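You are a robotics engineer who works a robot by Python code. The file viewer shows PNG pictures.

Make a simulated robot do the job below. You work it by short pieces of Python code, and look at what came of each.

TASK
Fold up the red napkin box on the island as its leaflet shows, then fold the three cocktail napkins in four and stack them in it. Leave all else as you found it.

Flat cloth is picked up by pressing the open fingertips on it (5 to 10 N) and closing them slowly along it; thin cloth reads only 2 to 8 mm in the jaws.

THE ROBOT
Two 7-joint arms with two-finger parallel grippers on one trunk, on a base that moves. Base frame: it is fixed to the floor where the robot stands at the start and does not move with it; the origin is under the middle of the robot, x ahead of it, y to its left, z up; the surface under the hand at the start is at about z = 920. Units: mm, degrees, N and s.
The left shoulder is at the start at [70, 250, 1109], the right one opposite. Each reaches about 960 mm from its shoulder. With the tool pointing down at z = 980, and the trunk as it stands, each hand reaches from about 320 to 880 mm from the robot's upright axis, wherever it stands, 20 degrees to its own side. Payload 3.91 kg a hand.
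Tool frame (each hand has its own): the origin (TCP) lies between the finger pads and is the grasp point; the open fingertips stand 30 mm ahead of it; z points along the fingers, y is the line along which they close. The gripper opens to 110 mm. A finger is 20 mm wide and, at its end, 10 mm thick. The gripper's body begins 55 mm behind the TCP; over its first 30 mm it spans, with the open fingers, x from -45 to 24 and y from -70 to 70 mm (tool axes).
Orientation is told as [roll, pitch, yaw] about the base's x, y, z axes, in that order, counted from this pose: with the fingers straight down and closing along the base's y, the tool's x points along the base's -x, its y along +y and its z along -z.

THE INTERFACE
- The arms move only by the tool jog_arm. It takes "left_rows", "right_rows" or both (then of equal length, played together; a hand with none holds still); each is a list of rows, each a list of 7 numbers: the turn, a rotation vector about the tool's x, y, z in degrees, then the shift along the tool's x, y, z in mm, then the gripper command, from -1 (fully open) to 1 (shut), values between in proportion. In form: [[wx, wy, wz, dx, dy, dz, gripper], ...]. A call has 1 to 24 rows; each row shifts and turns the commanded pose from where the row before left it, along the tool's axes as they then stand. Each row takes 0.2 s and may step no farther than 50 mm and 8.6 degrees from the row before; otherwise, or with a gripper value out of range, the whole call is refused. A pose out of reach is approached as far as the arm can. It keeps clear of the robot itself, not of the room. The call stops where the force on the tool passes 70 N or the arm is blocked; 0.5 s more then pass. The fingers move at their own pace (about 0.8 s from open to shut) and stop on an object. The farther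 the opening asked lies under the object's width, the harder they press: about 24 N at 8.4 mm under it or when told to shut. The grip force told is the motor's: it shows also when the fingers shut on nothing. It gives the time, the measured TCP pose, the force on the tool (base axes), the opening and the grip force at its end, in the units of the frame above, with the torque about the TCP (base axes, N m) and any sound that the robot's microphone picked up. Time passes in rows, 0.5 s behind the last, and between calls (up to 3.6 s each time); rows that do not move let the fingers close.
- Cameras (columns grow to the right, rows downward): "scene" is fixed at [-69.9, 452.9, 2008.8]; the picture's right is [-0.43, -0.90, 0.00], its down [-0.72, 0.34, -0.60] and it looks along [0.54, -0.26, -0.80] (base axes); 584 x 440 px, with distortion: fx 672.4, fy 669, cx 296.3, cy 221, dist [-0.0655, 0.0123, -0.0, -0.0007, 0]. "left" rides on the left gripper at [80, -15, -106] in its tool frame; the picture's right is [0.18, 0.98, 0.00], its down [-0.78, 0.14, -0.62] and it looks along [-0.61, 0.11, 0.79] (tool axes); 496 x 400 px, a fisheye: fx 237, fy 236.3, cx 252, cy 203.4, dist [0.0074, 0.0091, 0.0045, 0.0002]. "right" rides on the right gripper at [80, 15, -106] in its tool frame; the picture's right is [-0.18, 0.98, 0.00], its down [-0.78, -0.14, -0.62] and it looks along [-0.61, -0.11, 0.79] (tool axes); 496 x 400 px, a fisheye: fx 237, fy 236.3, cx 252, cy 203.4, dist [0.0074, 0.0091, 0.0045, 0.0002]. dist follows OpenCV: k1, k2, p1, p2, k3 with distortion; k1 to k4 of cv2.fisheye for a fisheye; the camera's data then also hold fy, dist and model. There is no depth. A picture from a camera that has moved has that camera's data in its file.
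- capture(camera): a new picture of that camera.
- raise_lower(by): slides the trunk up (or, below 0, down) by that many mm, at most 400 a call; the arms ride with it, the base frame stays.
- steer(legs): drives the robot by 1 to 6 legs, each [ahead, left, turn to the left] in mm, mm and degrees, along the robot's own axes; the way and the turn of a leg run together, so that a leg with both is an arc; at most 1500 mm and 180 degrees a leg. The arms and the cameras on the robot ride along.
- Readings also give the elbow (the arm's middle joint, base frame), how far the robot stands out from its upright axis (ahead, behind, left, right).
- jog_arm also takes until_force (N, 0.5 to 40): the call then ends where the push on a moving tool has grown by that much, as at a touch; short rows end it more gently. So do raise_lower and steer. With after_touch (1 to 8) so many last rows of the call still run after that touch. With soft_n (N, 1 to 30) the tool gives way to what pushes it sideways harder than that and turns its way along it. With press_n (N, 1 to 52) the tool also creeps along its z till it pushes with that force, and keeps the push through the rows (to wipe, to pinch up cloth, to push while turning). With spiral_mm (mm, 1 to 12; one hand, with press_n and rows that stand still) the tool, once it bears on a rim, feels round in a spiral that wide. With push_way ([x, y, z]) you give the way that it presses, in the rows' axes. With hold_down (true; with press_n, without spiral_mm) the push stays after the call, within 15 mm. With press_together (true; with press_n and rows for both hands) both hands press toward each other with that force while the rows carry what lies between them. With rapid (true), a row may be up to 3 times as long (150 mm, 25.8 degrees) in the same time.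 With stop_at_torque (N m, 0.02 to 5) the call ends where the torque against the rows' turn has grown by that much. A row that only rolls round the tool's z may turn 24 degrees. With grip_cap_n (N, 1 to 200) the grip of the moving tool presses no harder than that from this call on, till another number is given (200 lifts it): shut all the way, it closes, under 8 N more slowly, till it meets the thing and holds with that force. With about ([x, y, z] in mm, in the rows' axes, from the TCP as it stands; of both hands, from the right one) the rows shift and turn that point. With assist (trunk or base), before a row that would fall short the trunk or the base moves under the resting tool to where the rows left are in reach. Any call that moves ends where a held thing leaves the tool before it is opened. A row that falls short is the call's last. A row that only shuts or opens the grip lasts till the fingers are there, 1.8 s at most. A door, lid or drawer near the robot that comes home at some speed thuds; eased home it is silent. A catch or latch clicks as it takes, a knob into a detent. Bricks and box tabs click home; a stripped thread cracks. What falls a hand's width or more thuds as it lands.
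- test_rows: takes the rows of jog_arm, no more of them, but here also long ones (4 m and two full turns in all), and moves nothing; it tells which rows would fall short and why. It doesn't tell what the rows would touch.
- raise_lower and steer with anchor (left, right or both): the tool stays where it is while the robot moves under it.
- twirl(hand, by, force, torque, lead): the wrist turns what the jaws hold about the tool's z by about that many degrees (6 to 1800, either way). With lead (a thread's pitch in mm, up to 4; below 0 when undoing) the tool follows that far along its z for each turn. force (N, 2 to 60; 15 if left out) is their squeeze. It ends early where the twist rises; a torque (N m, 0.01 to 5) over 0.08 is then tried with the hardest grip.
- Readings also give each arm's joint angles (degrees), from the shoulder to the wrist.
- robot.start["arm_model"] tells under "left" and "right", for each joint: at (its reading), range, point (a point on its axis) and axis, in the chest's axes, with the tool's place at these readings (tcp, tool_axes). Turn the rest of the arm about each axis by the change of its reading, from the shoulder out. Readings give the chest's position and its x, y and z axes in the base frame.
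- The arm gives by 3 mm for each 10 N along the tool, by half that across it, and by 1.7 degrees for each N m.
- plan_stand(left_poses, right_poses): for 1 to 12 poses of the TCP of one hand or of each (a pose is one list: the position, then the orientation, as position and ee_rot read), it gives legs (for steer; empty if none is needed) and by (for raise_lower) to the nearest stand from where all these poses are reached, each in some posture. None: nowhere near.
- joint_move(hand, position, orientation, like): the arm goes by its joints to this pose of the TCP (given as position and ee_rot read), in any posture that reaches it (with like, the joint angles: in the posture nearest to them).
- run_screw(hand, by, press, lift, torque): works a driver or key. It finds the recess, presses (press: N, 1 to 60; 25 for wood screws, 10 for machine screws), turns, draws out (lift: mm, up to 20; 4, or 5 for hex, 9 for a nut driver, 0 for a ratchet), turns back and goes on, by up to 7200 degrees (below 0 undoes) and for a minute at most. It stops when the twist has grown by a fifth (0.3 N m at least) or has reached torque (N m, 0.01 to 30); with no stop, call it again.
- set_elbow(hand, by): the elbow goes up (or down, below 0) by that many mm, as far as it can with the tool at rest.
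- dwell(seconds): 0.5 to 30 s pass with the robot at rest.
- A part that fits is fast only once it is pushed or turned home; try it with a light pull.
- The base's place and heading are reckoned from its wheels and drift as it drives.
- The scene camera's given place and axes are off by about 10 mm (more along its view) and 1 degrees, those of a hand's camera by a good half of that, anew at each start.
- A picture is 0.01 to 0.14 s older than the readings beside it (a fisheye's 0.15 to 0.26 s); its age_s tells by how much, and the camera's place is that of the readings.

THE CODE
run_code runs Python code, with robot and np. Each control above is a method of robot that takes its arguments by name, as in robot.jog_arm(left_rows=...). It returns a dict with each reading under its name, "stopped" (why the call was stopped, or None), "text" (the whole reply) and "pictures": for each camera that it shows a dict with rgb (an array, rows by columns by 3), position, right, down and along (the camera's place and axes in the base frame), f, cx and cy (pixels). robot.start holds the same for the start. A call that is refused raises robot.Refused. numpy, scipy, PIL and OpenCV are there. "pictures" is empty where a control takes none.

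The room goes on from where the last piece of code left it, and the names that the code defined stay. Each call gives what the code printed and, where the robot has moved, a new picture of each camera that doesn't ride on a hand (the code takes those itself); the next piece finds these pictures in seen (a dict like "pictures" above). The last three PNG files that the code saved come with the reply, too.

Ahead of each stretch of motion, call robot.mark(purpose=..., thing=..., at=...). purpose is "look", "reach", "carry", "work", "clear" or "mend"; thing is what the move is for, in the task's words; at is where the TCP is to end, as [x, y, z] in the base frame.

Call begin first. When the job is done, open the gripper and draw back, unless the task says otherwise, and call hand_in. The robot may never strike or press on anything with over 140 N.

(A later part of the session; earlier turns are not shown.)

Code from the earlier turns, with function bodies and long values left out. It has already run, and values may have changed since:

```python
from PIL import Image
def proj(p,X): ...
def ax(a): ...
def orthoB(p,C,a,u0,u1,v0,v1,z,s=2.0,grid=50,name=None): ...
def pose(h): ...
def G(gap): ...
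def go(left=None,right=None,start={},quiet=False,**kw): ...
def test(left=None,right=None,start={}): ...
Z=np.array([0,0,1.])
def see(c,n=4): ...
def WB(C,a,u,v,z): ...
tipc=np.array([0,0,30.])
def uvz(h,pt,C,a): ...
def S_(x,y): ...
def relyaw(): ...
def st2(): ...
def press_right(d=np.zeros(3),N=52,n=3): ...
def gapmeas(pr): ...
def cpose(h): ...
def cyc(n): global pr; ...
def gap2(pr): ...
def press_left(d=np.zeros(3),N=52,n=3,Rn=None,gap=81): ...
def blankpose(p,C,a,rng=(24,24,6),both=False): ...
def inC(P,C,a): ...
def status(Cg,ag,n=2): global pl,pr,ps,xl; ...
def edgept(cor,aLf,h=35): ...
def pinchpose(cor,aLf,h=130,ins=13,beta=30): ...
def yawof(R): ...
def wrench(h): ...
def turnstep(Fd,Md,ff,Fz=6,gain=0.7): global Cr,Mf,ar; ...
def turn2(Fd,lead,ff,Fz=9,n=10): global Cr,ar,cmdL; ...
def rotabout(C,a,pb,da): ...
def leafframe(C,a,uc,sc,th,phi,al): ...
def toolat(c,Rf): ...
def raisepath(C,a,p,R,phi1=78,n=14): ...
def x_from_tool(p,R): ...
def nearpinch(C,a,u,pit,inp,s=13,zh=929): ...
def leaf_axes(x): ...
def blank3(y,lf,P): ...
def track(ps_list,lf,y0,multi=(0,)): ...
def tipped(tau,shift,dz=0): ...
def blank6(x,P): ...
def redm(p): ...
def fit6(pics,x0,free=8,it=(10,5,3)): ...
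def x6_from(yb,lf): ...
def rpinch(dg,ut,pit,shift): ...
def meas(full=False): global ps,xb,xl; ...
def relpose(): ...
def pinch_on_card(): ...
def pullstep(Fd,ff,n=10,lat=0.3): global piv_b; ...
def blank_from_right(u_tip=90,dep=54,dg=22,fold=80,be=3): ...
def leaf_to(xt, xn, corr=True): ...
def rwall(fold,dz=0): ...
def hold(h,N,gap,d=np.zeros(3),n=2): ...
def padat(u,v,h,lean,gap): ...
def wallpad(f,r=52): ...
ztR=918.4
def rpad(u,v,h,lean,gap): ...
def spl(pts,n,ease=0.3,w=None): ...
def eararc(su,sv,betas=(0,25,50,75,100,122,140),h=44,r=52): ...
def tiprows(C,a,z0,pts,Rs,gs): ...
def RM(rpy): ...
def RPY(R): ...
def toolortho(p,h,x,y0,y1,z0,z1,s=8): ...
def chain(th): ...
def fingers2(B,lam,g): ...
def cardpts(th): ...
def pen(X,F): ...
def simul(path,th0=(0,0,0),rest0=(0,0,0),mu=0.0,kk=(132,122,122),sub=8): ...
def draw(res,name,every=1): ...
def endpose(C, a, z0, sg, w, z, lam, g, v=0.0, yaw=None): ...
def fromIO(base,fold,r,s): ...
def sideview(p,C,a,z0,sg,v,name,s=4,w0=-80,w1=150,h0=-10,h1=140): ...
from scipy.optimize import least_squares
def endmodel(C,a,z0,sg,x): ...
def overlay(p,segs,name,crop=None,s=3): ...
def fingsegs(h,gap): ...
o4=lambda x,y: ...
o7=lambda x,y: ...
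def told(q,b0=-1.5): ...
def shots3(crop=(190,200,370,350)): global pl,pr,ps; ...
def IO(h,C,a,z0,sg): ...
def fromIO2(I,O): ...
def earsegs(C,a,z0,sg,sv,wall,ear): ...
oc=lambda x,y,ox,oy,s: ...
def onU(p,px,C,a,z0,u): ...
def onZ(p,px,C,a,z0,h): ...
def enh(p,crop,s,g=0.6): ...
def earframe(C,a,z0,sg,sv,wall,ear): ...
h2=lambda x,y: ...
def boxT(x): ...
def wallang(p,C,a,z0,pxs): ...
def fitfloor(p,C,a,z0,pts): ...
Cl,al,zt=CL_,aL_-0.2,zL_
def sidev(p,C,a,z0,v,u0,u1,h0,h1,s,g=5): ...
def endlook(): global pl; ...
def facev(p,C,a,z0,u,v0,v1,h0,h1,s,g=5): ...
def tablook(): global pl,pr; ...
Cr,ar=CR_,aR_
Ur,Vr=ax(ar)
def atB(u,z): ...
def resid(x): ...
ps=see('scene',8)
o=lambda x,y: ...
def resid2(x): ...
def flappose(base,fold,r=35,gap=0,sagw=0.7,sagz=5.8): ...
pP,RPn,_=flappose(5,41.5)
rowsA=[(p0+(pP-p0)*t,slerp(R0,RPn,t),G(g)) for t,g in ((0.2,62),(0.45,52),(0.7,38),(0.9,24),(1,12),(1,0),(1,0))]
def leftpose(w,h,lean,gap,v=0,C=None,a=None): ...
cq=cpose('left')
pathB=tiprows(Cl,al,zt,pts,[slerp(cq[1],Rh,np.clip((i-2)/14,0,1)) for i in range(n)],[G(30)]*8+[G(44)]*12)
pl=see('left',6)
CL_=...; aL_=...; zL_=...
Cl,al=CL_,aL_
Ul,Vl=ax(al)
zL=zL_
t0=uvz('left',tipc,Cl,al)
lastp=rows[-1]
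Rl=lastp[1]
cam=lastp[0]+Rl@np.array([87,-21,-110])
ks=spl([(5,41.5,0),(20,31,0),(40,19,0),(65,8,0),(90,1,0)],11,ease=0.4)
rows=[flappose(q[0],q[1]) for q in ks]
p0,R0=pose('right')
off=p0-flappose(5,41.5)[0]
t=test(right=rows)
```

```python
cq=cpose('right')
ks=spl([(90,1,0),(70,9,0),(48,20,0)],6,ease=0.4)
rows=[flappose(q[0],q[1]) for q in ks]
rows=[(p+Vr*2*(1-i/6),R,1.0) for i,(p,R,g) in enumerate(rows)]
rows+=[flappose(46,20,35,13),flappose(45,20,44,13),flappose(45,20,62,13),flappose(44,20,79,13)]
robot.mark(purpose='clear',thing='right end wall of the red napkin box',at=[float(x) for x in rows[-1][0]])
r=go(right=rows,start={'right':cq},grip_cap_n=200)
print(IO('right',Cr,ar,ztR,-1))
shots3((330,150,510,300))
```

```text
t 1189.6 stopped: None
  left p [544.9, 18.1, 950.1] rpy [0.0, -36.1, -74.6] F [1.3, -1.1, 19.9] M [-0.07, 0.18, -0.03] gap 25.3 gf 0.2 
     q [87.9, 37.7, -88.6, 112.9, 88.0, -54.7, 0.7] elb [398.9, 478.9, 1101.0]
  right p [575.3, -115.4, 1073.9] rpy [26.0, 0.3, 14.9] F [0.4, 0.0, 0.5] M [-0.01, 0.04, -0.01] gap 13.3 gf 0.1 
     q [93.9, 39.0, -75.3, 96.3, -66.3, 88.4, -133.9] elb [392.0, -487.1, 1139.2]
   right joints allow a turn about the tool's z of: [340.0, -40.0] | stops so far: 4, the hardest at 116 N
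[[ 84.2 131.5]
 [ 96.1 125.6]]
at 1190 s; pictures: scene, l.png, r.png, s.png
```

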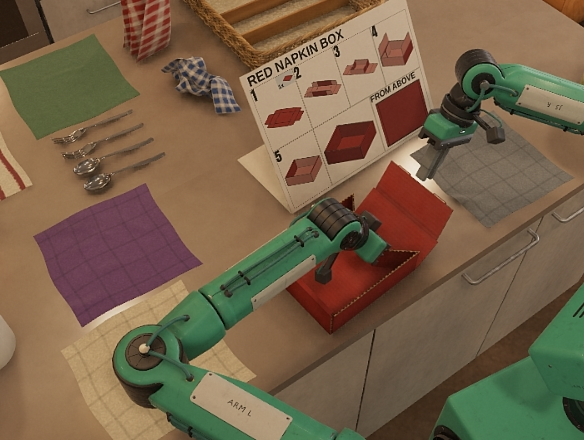

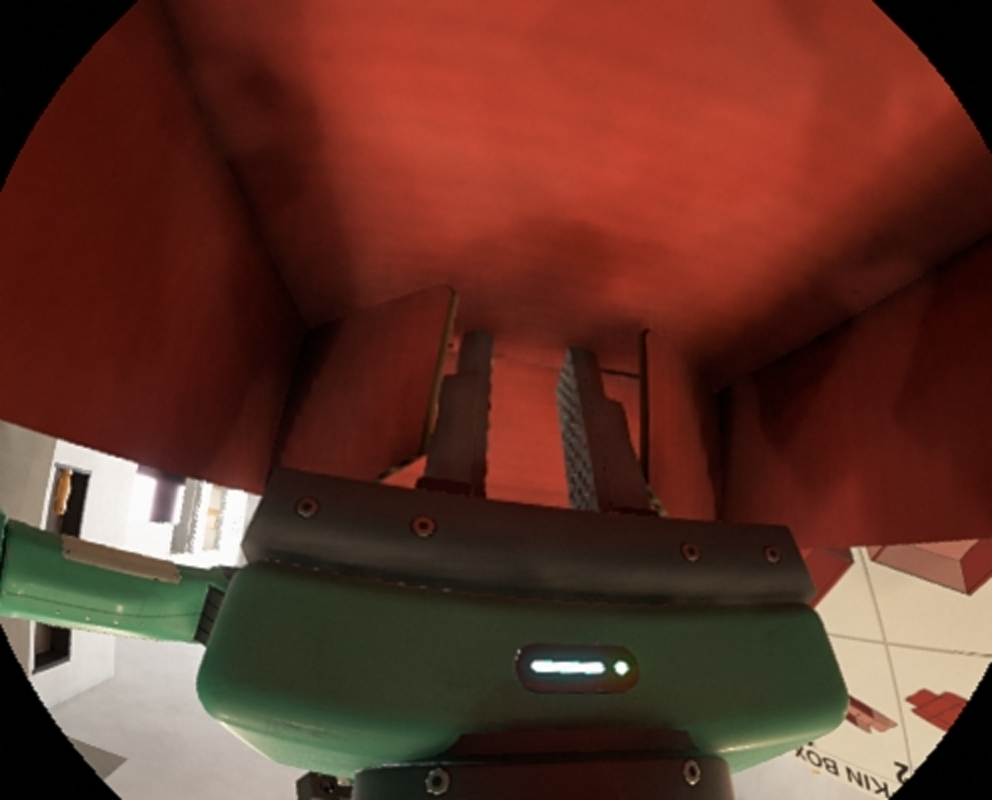

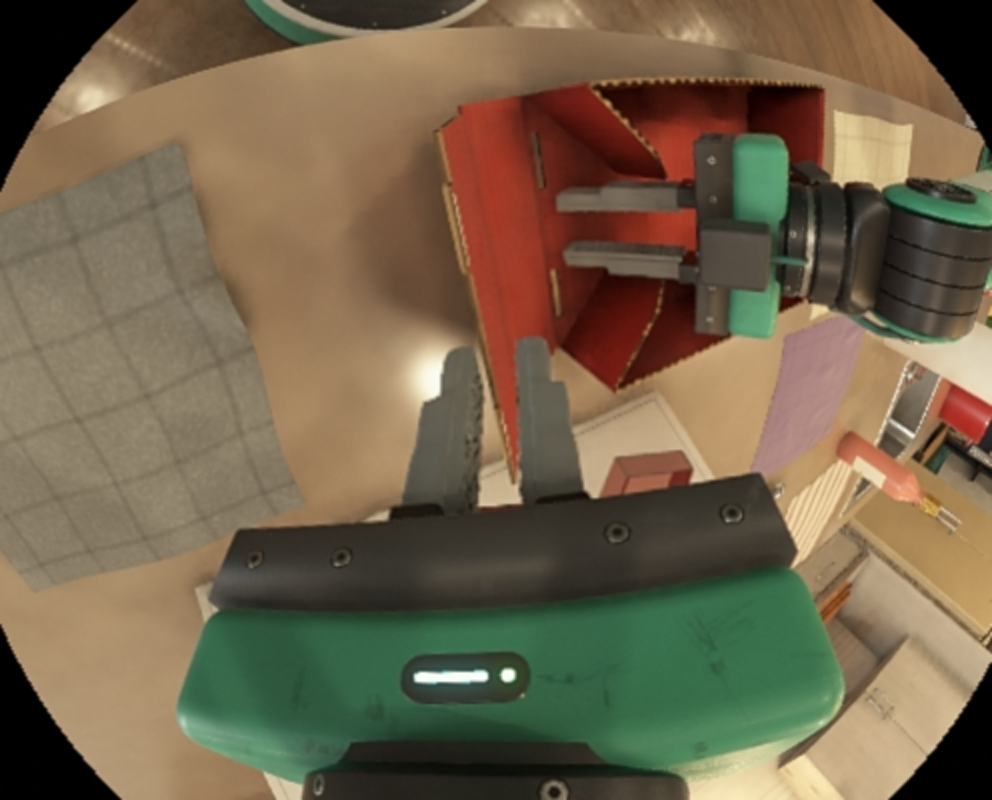

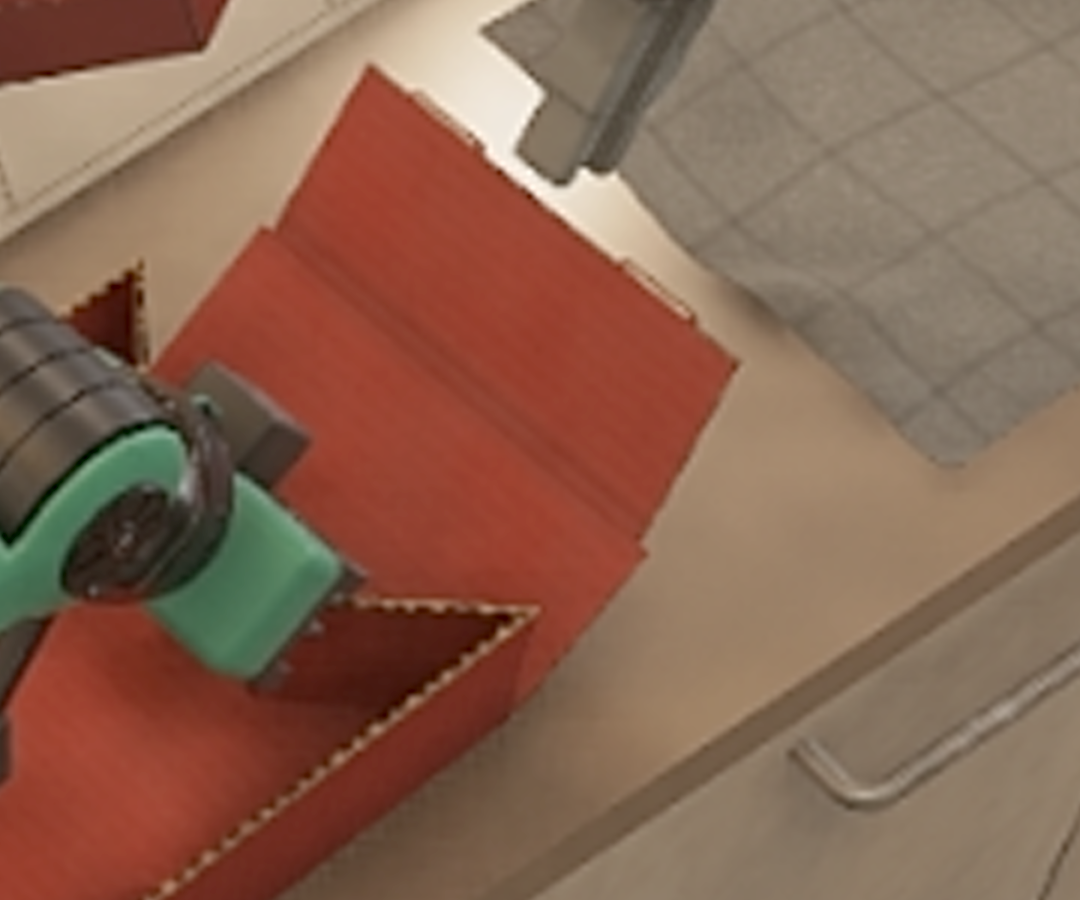

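```python
o=lambda x,y:oc(x,y,330,150,6)
obS=np.array([o(369,64),o(740,362),o(648,551),o(262,227),o(513,714)])
def resid2(x):
    segs,W,P=endmodel(Cr,ar,ztR,-1,[0.3,0.6,0,x[0],x[1]/2,x[1]/2]); b=np.radians(x[0]); e=np.array([np.cos(b),np.sin(b)])
    X=np.array([W(P[3],79.5),W(P[3],-79.5),W(P[1]+1.4*e,-86.5),W(P[1]+1.4*e,86.5),W(P[0],-86.5)])
    return (proj(ps,X)-obS).ravel()
s2=least_squares(resid2,[40,20]); print(np.round(s2.x,1),np.round(s2.fun,1)); print(chain(np.radians([s2.x[0],s2.x[1]/2,s2.x[1]/2])))
def toldR(q):
    s2_=np.sin(np.radians(max(q[2],0)))**2/np.sin(np.radians(50))**2; s2_=min(s2_,1.3)
    return (q[0]-0.7*s2_+2.0*(1-s2_),q[1]+1.0+4.8*s2_,q[2],q[3])
cq=cpose('left'); tq=cq[0]+30*cq[1][:,2]; t0=np.r_[inC(tq,Cl,al),tq[2]-zt]; print(t0)
n=14
ks=spl([(t0[0],0,t0[2],35,26),(-84,0,17,27,24),(-60,0,24,15,20),(-10,0,26,6,30),(45,0,20,0,50),(55,0,9,0,50)],n,ease=0.4,w=[1.6,1.5,1.1,0.8,1,1.3])
pathL=[leftpose(-q[0]-107.4,q[2],q[3],q[4]) for q in ks]
for p,R,g in pathL: cam=p+R@np.array([87,-21,-110]); print(np.round(inC(cam,Cl,al)),round(cam[2]-zt),end=' | ')
io=IO('right',Cr,ar,ztR,-1)
B0=(io[0][0]-9,io[0][1]+4.4,26,13)
kR=spl([B0,toldR((97,129,31,25)),toldR((108,112,37,48)),toldR((99,95,43,57))],n-2,ease=0.4)
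pathR=[endpose(Cr,ar,ztR,-1,*q,v=0) for q in kR]
test(left=pathL,right=pathR,start={'left':cq})
```

```text
[44.4 17.5] [ 0.3  0.3 -0.1  0.5 -0.5  0.8 -0.1  0.4  0.3  1.4]
[[  0.     1.5 ]
 [ 47.6   48.08]
 [ 52.4   54.48]
 [ 82.9  111.54]]
[-88.7    0.32  -2.07]
[ 61. -21.] 73 | [ 59. -21.] 86 | [ 57. -21.] 103 | [ 57. -21.] 120 | [ 59. -21.] 133 | [ 64. -21.] 143 | [ 73. -21.] 150 | [ 85. -21.] 154 | [ 98. -21.] 158 | [111. -21.] 161 | [121. -21.] 162 | [131. -21.] 161 | [138. -21.] 155 | [142. -21.] 149 | every row is in reach
at 1190 s; pictures: scene
```

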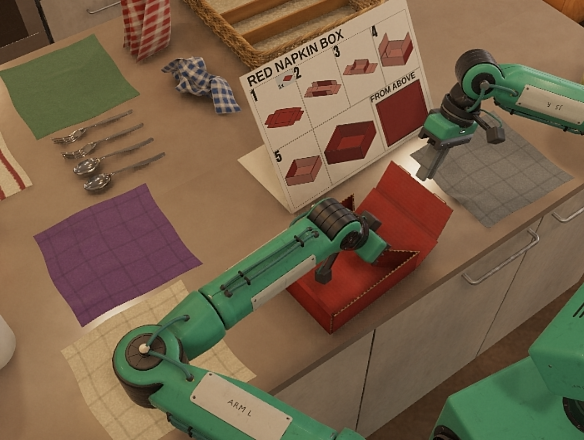

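```python
robot.mark(purpose='reach',thing='right end wall of the red napkin box',at=[float(x) for x in pathR[-1][0]])
r=go(left=pathL,right=pathR,start={'left':cq},quiet=True)
p0,R0=pose('left'); print(uvz('left',tipc,Cl,al)-[0,0,zt])
robot.mark(purpose='work',thing='floor of the red napkin box',at=[float(x) for x in p0-6*Z])
r=go(left=[(p0-3*Z,pathL[-1][1],G(50))]+[(p0-5*Z,pathL[-1][1],G(50))]*5,press_n=28,hold_down=True,push_way=[0,0,1])
print(uvz('left',tipc,Cl,al)-[0,0,zt],IO('right',Cr,ar,ztR,-1))
shots3((330,150,510,300))
```

```text
[54.73  0.81 12.24]
t 1194.9 stopped: None
  left p [512.5, 138.7, 950.6] rpy [-0.1, -0.2, -75.1] F [-1.4, -0.2, 29.2] M [0.19, 0.35, 0.02] gap 49.4 gf 0.1 
     q [99.3, 39.5, -96.5, 113.7, 96.3, -86.3, -1.5] elb [387.0, 489.1, 1161.3]
  right p [583.3, -158.3, 1014.3] rpy [42.9, -0.2, 14.2] F [0.5, -0.3, 0.5] M [0.0, 0.04, 0.01] gap 55.2 gf 0.0 
     q [81.4, 47.7, -71.6, 96.0, -59.0, 78.4, -147.2] elb [350.9, -532.7, 1076.0]
   left joints allow a turn about the tool's z of: [170.0, -170.0] | stops so far: 4, the hardest at 116 N
[52.96  0.63  3.63] [[106.2  92.7]
 [146.6  55.1]]
at 1195 s; pictures: scene, l.png, r.png, s.png
```

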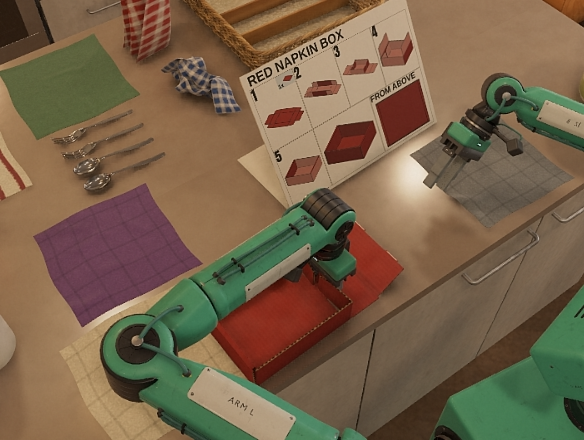

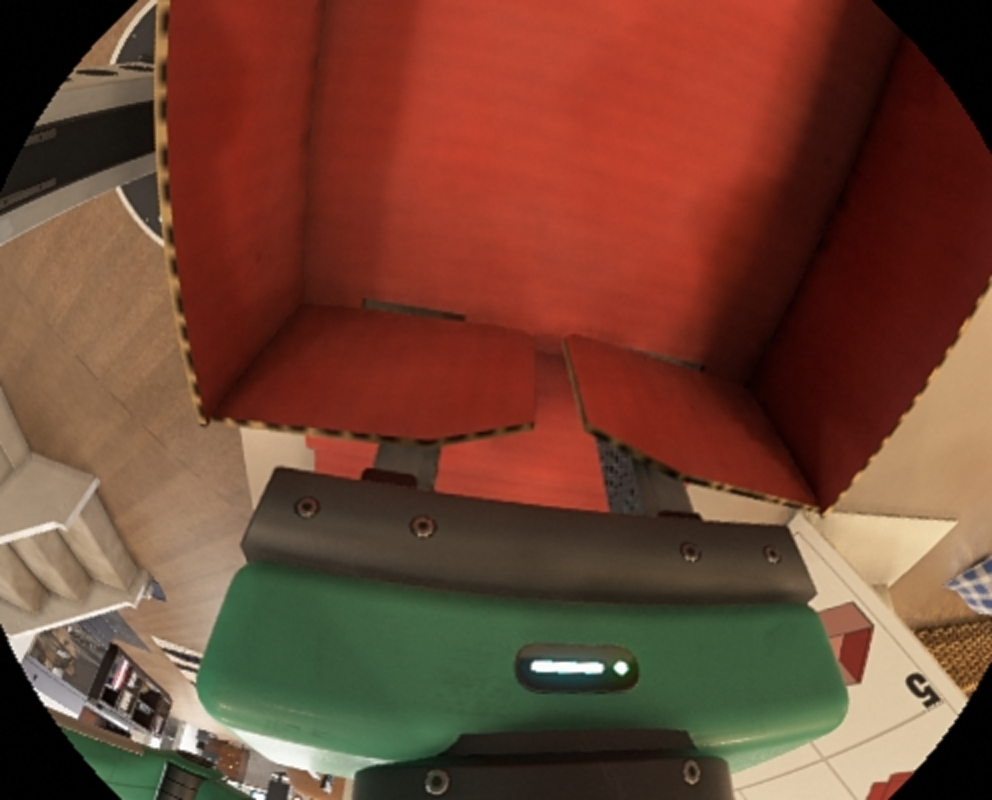

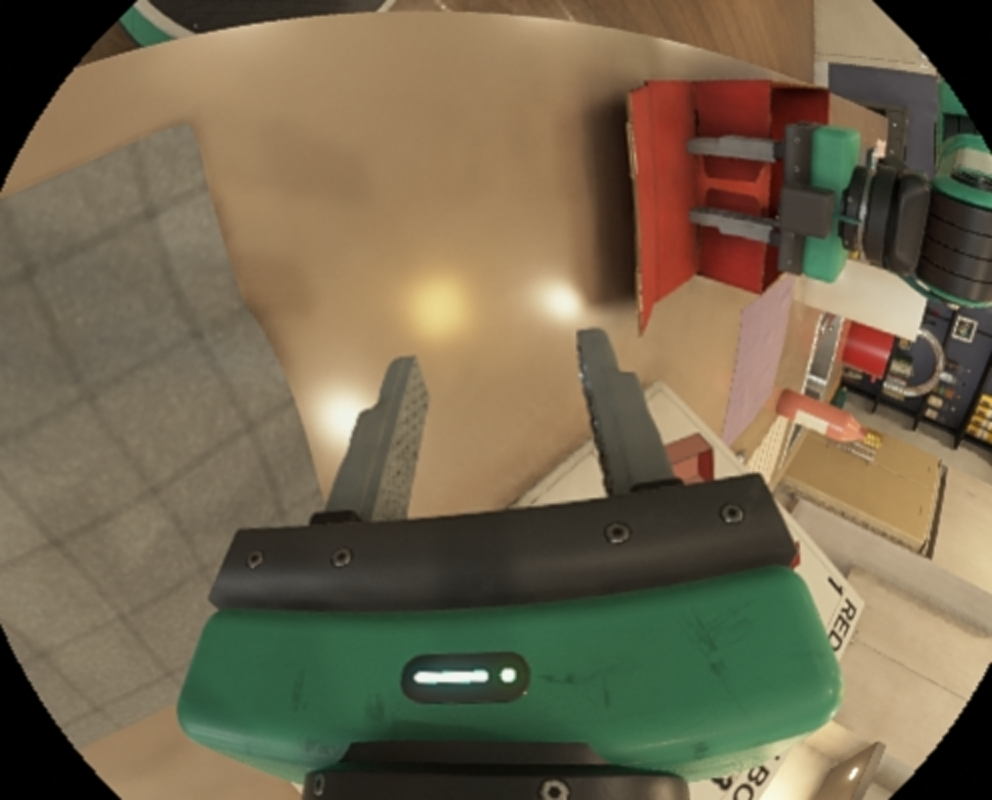

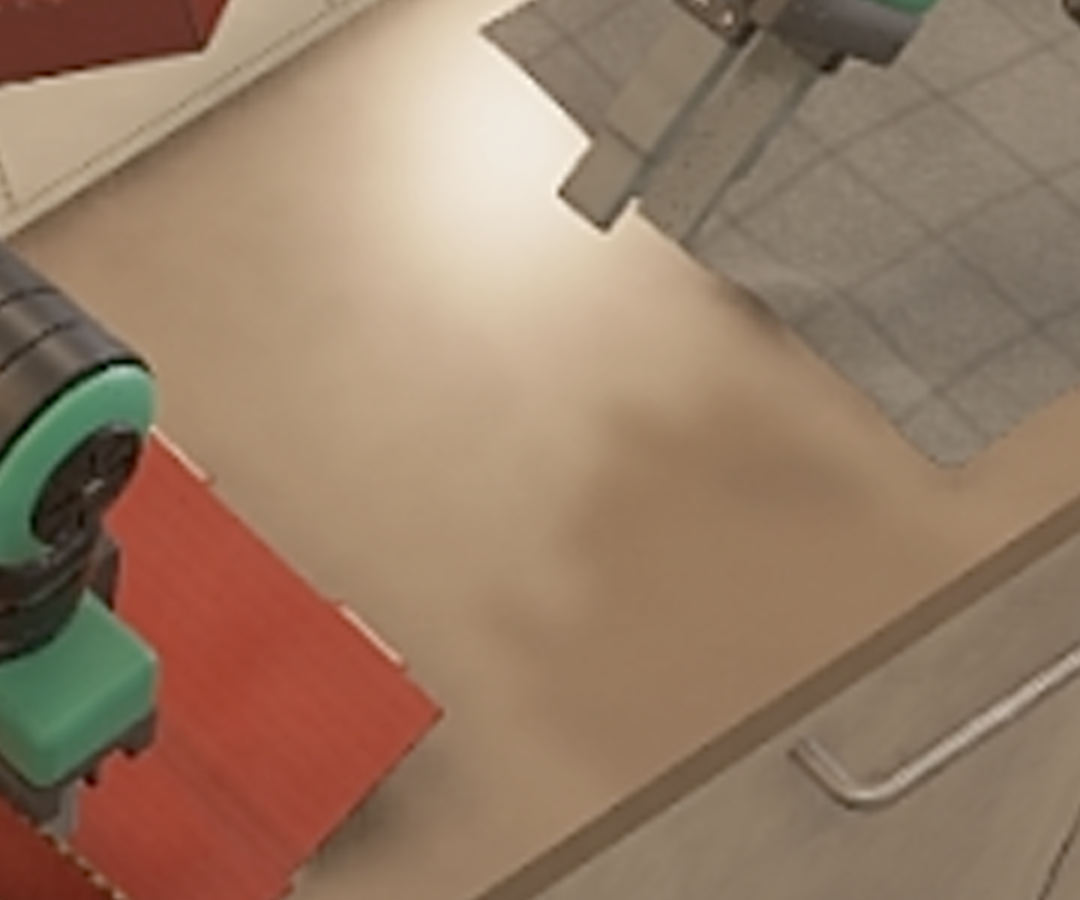

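```python
ps=see('scene',10);pr=see('right',10);pl=see('left',8)
Image.fromarray(enh(ps,(40,170,430,440),3.3,0.8)).save('s.png')
Image.fromarray(enh(pr,(290,25,470,185),6,0.7)).save('r.png')
CL_,aL_,zL_=fitfloor(pl,Cl+165*Ul,al,zt,[((-100.7,-63,2),h2(363,304)),((-100.7,-28,2),h2(465,319)),((-100.7,63,2),h2(703,369)),((-104,84.5,3),h2(752,385)),((-104,-84.5,3),h2(303,306))])
print(uvz('left',tipc,CL_,aL_)-[0,0,zt],aL_)
orthoB(ps,Cr,ar,-350,560,-200,420,ztR,s=1.3,grid=50,name='b.png');
```

```text
fit [-0.   6.4  0.9 -1.1] 1.8
[-112.1    -3.7     3.63] 14.002001010829538
at 1195 s; pictures: s.png, r.png, b.png
```

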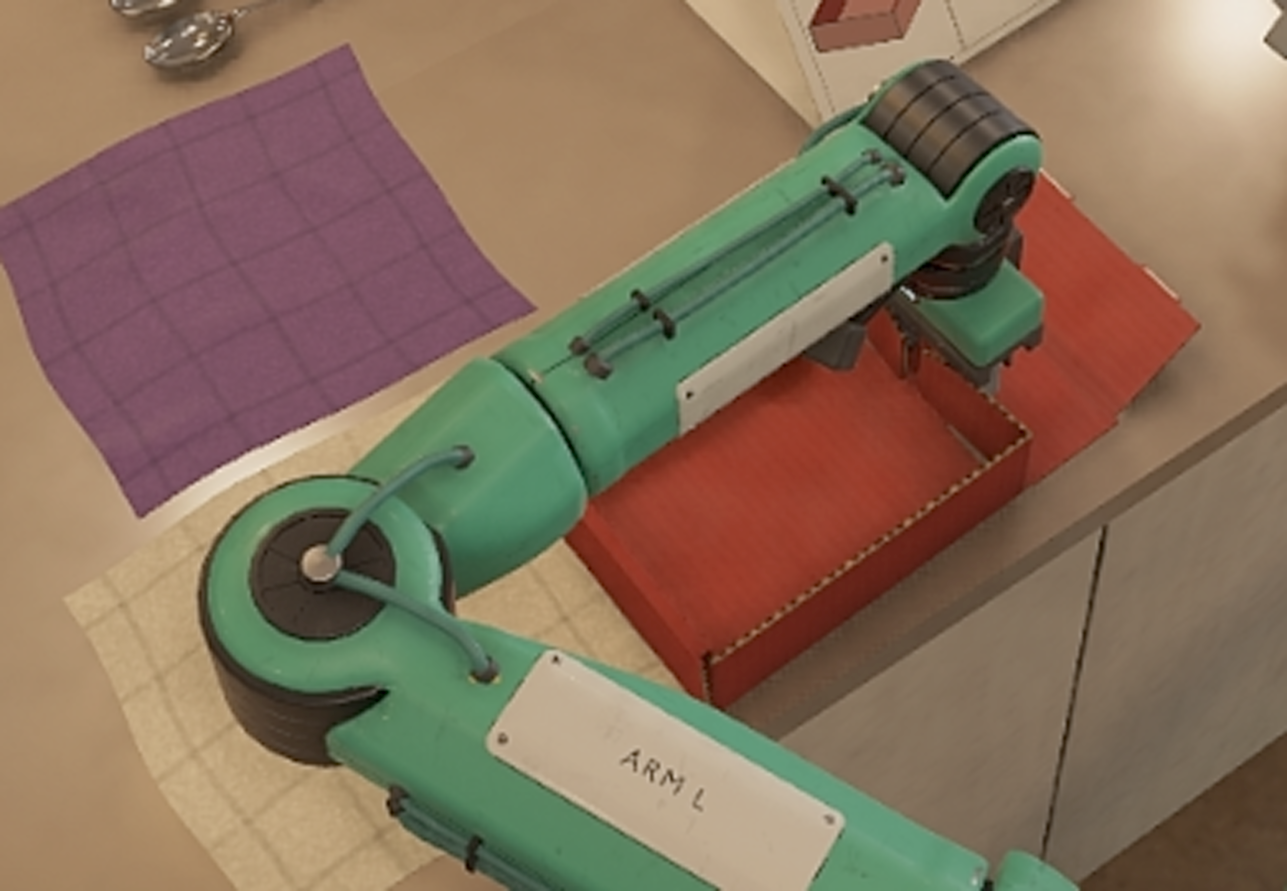

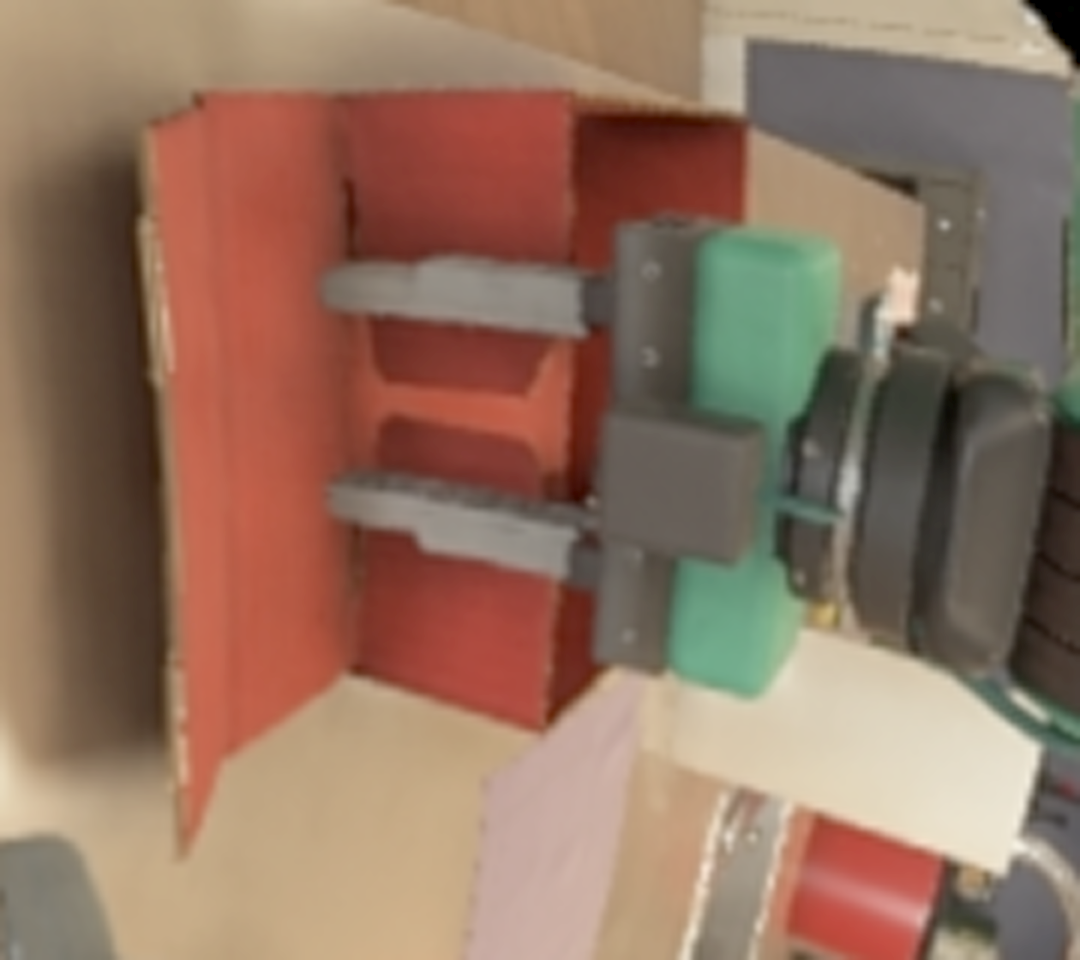

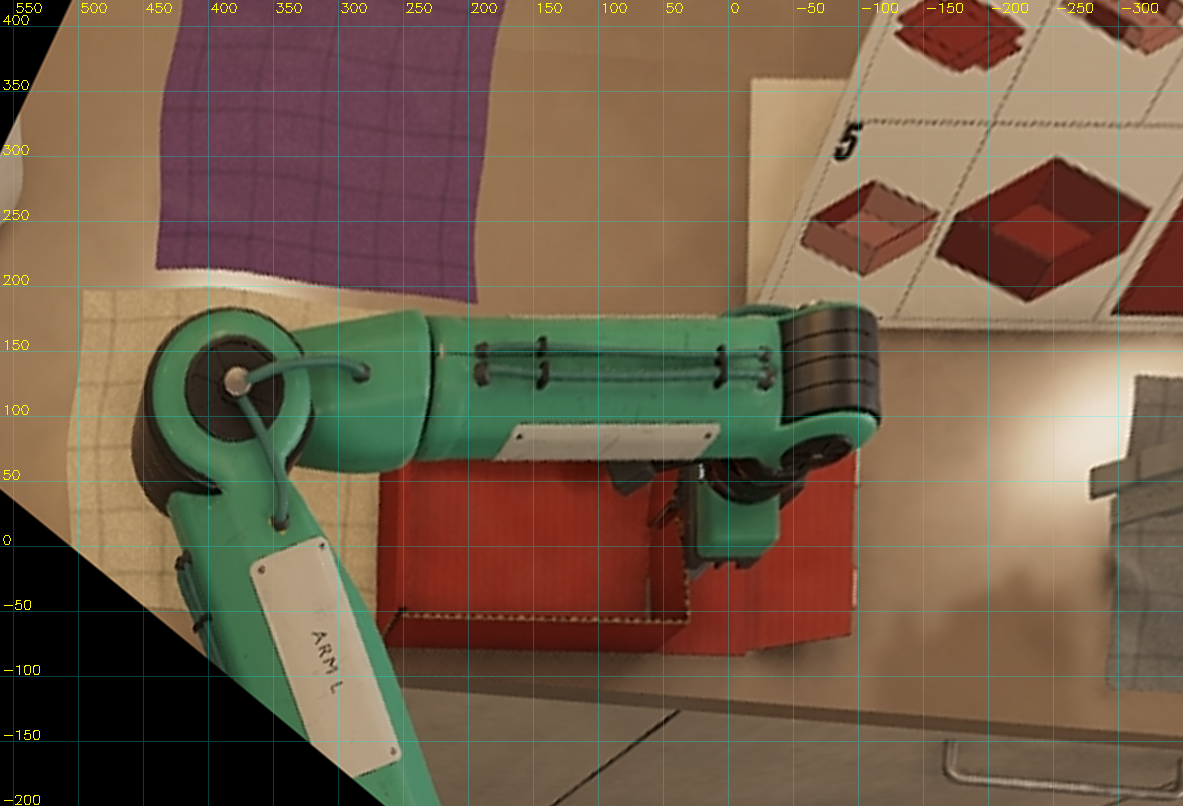

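```python
o=lambda x,y:oc(x,y,40,170,3.3)
obS=np.array([o(1200,325),o(1117,426),o(1027,484),o(1030,435),o(708,657),o(722,711),o(566,540),o(1182,299),o(1147,268),o(1075,199)])
def resid2(x):
    C=Cr+x[0]*Ur+x[1]*Vr; a=ar+x[2]; segs,W,P=endmodel(C,a,ztR,-1,[0,0,0,0,x[3]/2,x[3]/2]); f=np.radians(x[3]); d=np.array([np.cos(f),np.sin(f)])
    X=np.array([W(P[3],-79.5),W(P[1]+[1.4,0],-86.5),W(P[0],-86.5),WB(C,a,-104.8,-91,ztR+67),WB(C,a,104.8,-91,ztR+67),WB(C,a,108.5,-86.5,ztR),WB(C,a,108.5,86.5,ztR),W(P[3]+2*d,-60),W(P[3]+2*d,-30),W(P[3]+2*d,30)])
    return (proj(ps,X)-obS).ravel()
s2=least_squares(resid2,[163,0,0,17],loss='soft_l1'); print(np.round(s2.x,1),np.round(s2.fun,1))
Cr,ar=Cr+s2.x[0]*Ur+s2.x[1]*Vr,ar+s2.x[2]; Ur,Vr=ax(ar); Cl,al=CL_,aL_; Ul,Vl=ax(al); print(Cr,ar,Cl,al)
print(IO('right',Cr,ar,ztR,-1))
io=IO('right',Cr,ar,ztR,-1); n=10
B0=(io[0][0]-7.3,io[0][1]+6.8,43,55)
def byOuter(w,h,lam,g):  # (w,h)= back corner of the outer fingertip
    l=np.radians(lam); return (w-(20+g)*np.cos(l),h+(20+g)*np.sin(l),lam,g)
kR=spl([B0,toldR(byOuter(200,55,42,25)),toldR(byOuter(135,42,40,0)),toldR(byOuter(124,8,40,0))],n,ease=0.4)
pathR=[endpose(Cr,ar,ztR,-1,*q[:3],max(q[3],0),v=0) for q in kR]; print(np.round(kR).tolist())
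test(right=pathR)
```

```text
[159.4   8.8  -1.9  21.5] [  0.7   0.    0.4  -2.   -0.3   0.4   1.8  -0.4   0.8   1.6  -4.7   1.  -13.3 -17.9  -0.2   0.3  -0.4  -0.7   0.4   0.1]
[490.23 244.83 923.  ] 12.481808755755685 [488.95 248.25 923.  ] 14.002001010829538
[[265.7  92.7]
 [306.1  55.1]]
[[245.0, 99.0, 43.0, 51.0], [228.0, 99.0, 43.0, 47.0], [209.0, 97.0, 43.0, 41.0], [188.0, 95.0, 42.0, 34.0], [166.0, 90.0, 42.0, 25.0], [146.0, 81.0, 41.0, 15.0], [129.0, 69.0, 40.0, 5.0], [117.0, 54.0, 40.0, -1.0], [111.0, 38.0, 40.0, -2.0], [109.0, 25.0, 40.0, -0.0]]
every row is in reach
at 1195 s; pictures: scene
```

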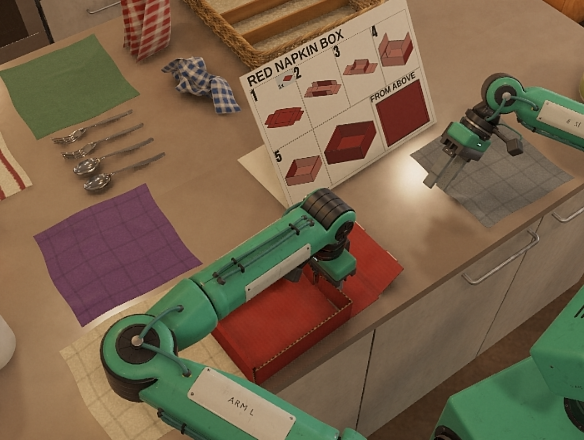

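```python
s3=least_squares(lambda x:np.delete(resid2(x).reshape(-1,2),[5,6],0).ravel(),[0,0,0,20]); print(np.round(s3.x,1),np.round(s3.fun,1))
Cr,ar=Cr+s3.x[0]*Ur+s3.x[1]*Vr,ar+s3.x[2]; Ur,Vr=ax(ar)
pathR=[endpose(Cr,ar,ztR,-1,*q[:3],max(q[3],0),v=0) for q in kR]
robot.mark(purpose='mend',thing='right end flap of the red napkin box',at=[float(x) for x in pathR[-1][0]])
r=go(right=pathR,quiet=True)
p0,R0=pose('right')
r=go(right=[(p0-3*Z,R0,1.0)]*5,press_n=12,hold_down=True,push_way=[float(x) for x in R0.T@(-Z)])
print(IO('right',Cr,ar,ztR,-1))
cq=cpose('left'); tq=cq[0]+30*cq[1][:,2]; t0=np.r_[inC(tq,Cl,al),tq[2]-zt]; print(t0)
ks=spl([(-t0[0]-107.4,t0[1],t0[2],0,49),(2,-3,11,2,47),(-20,-1,17,9,39),(-42,0,14,14,34),(-46,0,9,15,34)],8,ease=0.3)
rowsL=[leftpose(q[0],q[2],q[3],q[4],v=q[1]) for q in ks]
robot.mark(purpose='mend',thing='right ears of the red napkin box',at=[float(x) for x in rowsL[-1][0]])
r=go(left=rowsL,start={'left':cq})
print(uvz('left',tipc,Cl,al)-[0,0,zt])
shots3((220,200,440,400))
```

```text
[ 0.1  1.5 -0.7 24.7] [ 0.5  0.3  0.2 -1.4 -0.8  0.7  1.2 -0.1 -0.9  0.7 -0.3  0.4 -0.4 -0.7  0.6 -0.2]
t 1199.2 stopped: None
  left p [512.5, 138.8, 950.6] rpy [-0.1, -0.2, -75.1] F [0.2, -1.1, 27.3] M [0.18, 0.36, 0.01] gap 49.4 gf 0.0 
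     q [99.2, 39.5, -96.5, 113.7, 96.3, -86.3, -1.5] elb [387.9, 489.1, 1161.0]
  right p [542.0, 7.4, 951.2] rpy [40.2, 0.0, 11.7] F [-0.5, -2.0, 9.7] M [0.05, 0.11, 0.02] gap 0.0 gf 18.4 
     q [80.1, 32.4, -79.4, 102.3, -74.0, 63.5, -127.2] elb [414.0, -448.1, 1056.0]
   right joints allow a turn about the tool's z of: [360.0, -40.0] | stops so far: 4, the hardest at 116 N
[[116.3   9.9]
 [116.3   9.9]]
[-111.63   -3.37  -11.38]
t 1202.3 stopped: None
  left p [502.7, 195.2, 957.0] rpy [-0.1, -14.5, -75.8] F [0.1, 0.0, -0.9] M [0.08, 0.09, -0.01] gap 31.7 gf 0.0 
     q [95.4, 55.3, -91.4, 120.2, 97.0, -76.9, -11.3] elb [312.8, 568.0, 1134.0]
  right p [542.4, 7.6, 950.9] rpy [40.2, 0.2, 11.8] F [-1.2, -3.8, 11.6] M [-0.02, 0.12, 0.05] gap 0.0 gf 18.5 
     q [80.1, 32.5, -79.3, 102.5, -74.0, 63.6, -127.1] elb [412.9, -447.9, 1056.2]
   left joints allow a turn about the tool's z of: [160.0, -180.0] | stops so far: 4, the hardest at 116 N
[-62.32   0.48  10.98]
at 1202 s; pictures: scene, l.png, r.png, s.png
```

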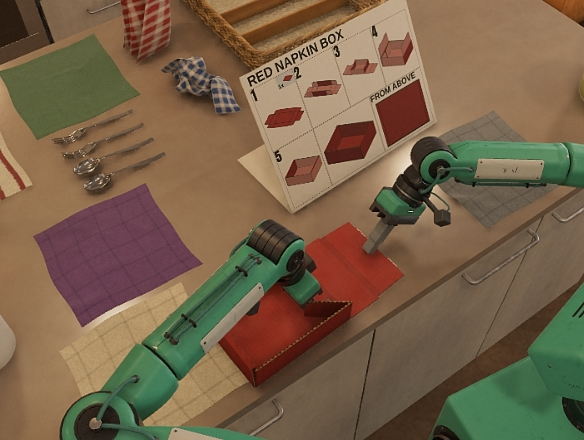

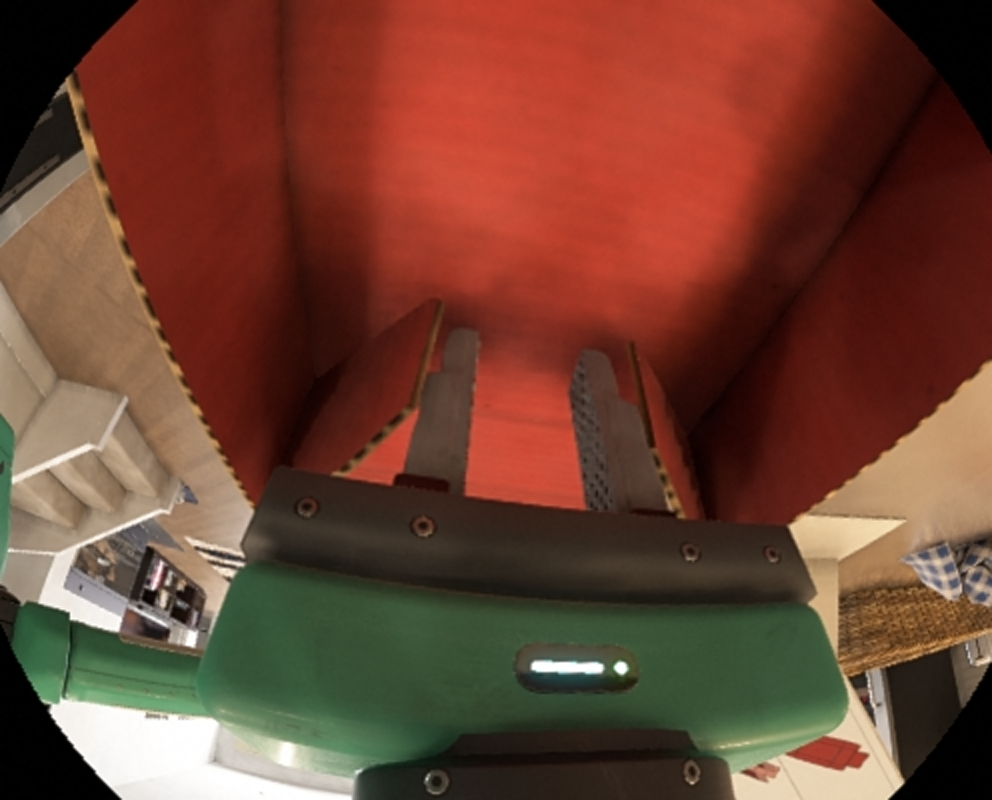

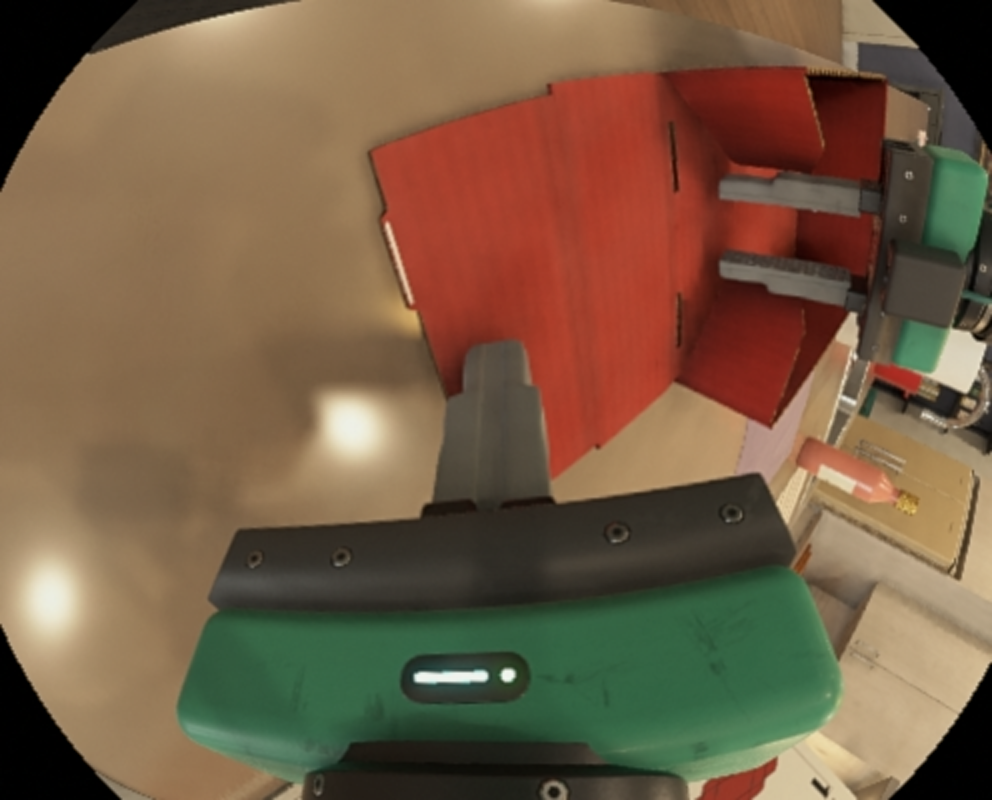

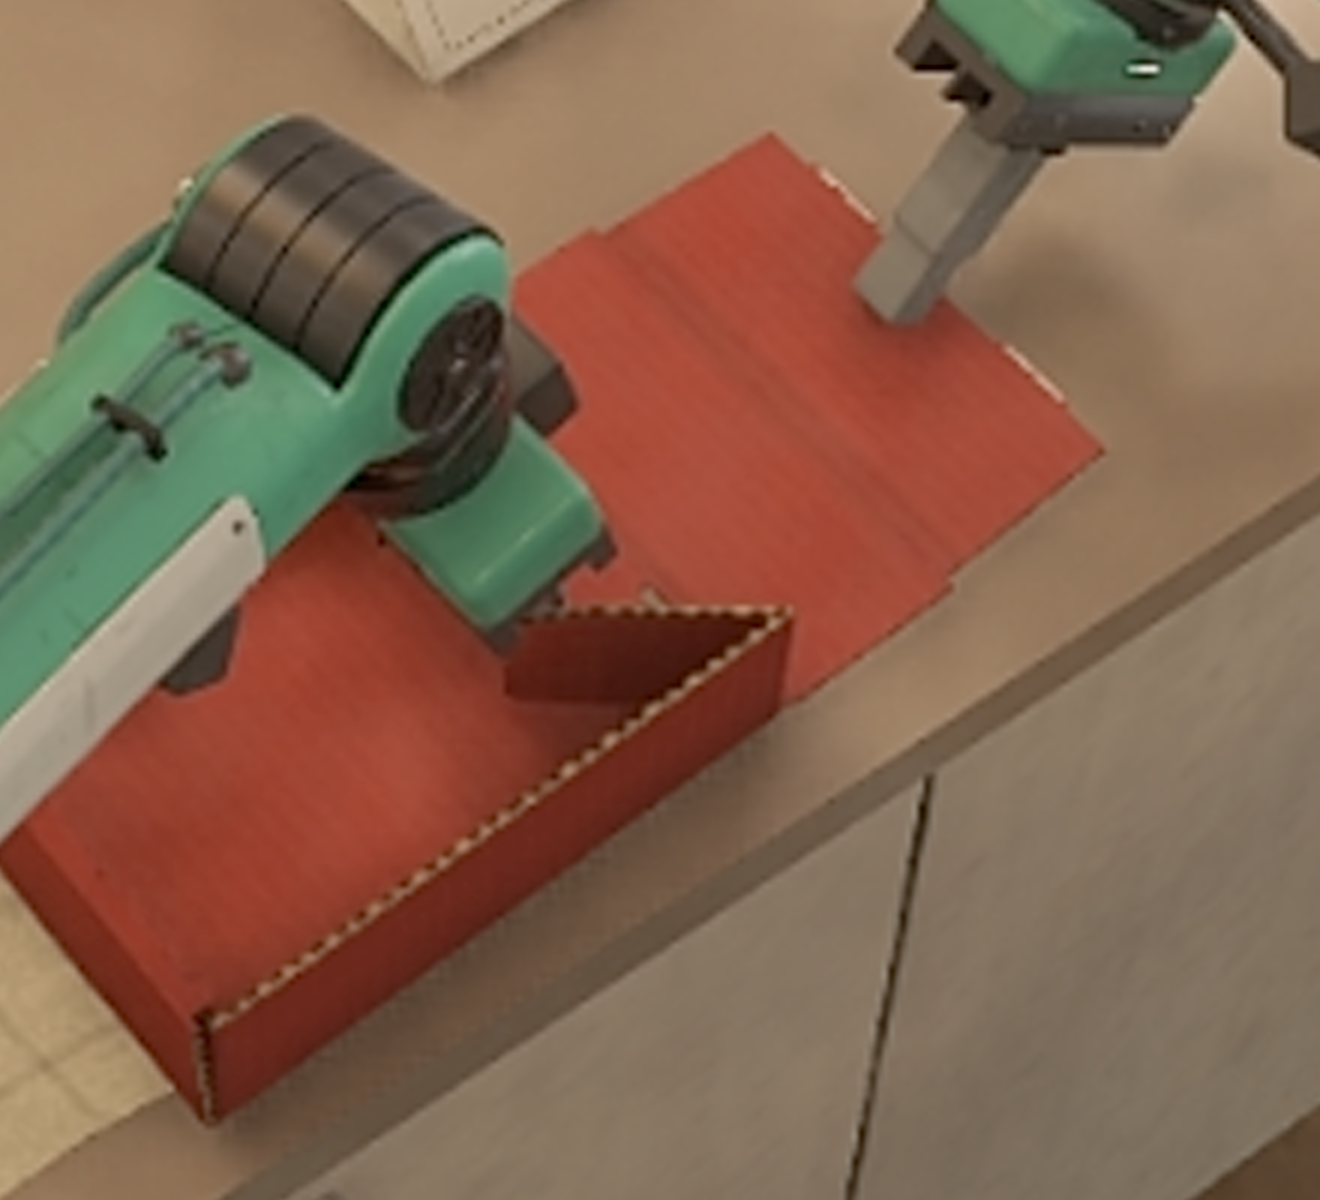

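```python
pr=see('right',8)
CR_,aR_,zR_=fitfloor(pr,Cr,ar,ztR,[((-246.7,-79.5,3),h2(371,152)),((-175.5,-86.5,3),h2(551,84)),((-175.5,86.5,3),h2(598,448)),((-100.7,-63,3),h2(671,122)),((-100.7,-28,3),h2(677,191)),((-100.7,28,3),h2(680,294)),((-100.7,63,3),h2(680,347)),((-248.3,-58.5,3),h2(387,222)),((-248.3,-31.5,3),h2(411,304)),((-107,86.5,2),h2(675,382))])
p0,R0=pose('left')
robot.mark(purpose='work',thing='floor of the red napkin box',at=[float(x) for x in p0-6*Z])
r=go(left=[(p0-3*Z,R0,G(34))]+[(p0-5*Z,R0,G(34))]*5,press_n=22,hold_down=True,push_way=[float(x) for x in R0.T@(-Z)],quiet=True)
print(uvz('left',tipc,Cl,al)-[0,0,zt],wrench('left'))
Cr,ar=CR_,aR_; Ur,Vr=ax(ar); zRs=zR_
cq=cpose('right'); tq=cq[0]+cq[1]@np.array([0,10,30]); B0=(-inC(tq,Cr,ar)[0]-107.4,tq[2]-zRs,40,0); print(B0)
kR=spl([B0,(112,38,41,0),(122,66,43,0),(146,72,46,0),(150,48,49,0),(128,34,50,0)],13,ease=0.3)
pathR=[endpose(Cr,ar,zRs,-1,*q[:3],0,v=0) for q in kR]; print(np.round(kR).tolist())
robot.mark(purpose='reach',thing='right end wall of the red napkin box',at=[float(x) for x in pathR[-1][0]])
r=go(right=pathR[:7],start={'right':cq})
shots3((280,190,460,340))
```

```text
fit [ 3.1 -6.4  2.   1.4] 1.6
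[-62.17  -0.29   5.9 ] (array([-1.05,  0.16, 23.97]), array([ 0.11,  0.23, -0.02]))
(np.float64(110.99718450561491), np.float64(6.739549753146662), 40, 0)
[[111.0, 15.0, 40.0, 0.0], [111.0, 25.0, 41.0, 0.0], [112.0, 35.0, 41.0, 0.0], [113.0, 47.0, 41.0, 0.0], [117.0, 58.0, 42.0, 0.0], [124.0, 68.0, 43.0, 0.0], [135.0, 73.0, 44.0, 0.0], [147.0, 71.0, 46.0, 0.0], [152.0, 61.0, 48.0, 0.0], [151.0, 50.0, 49.0, 0.0], [144.0, 41.0, 50.0, 0.0], [136.0, 37.0, 50.0, 0.0], [128.0, 34.0, 50.0, 0.0]]
t 1205.7 stopped: None
  left p [502.1, 195.2, 951.9] rpy [-0.1, -14.6, -75.8] F [-2.7, 0.3, 23.1] M [0.12, 0.28, 0.0] gap 32.5 gf 0.1 
     q [94.5, 55.4, -91.3, 120.2, 96.3, -76.4, -11.4] elb [312.9, 567.9, 1130.9]
  right p [547.3, -16.7, 1010.4] rpy [44.5, 0.5, 13.3] F [0.6, -0.1, 0.6] M [-0.03, 0.04, 0.02] gap 0.0 gf 18.8 
     q [81.4, 35.2, -73.4, 101.6, -66.4, 68.0, -130.7] elb [404.9, -465.0, 1066.8]
   right joints allow a turn about the tool's z of: [360.0, -40.0] | stops so far: 4, the hardest at 116 N
at 1206 s; pictures: scene, l.png, r.png, s.png
```

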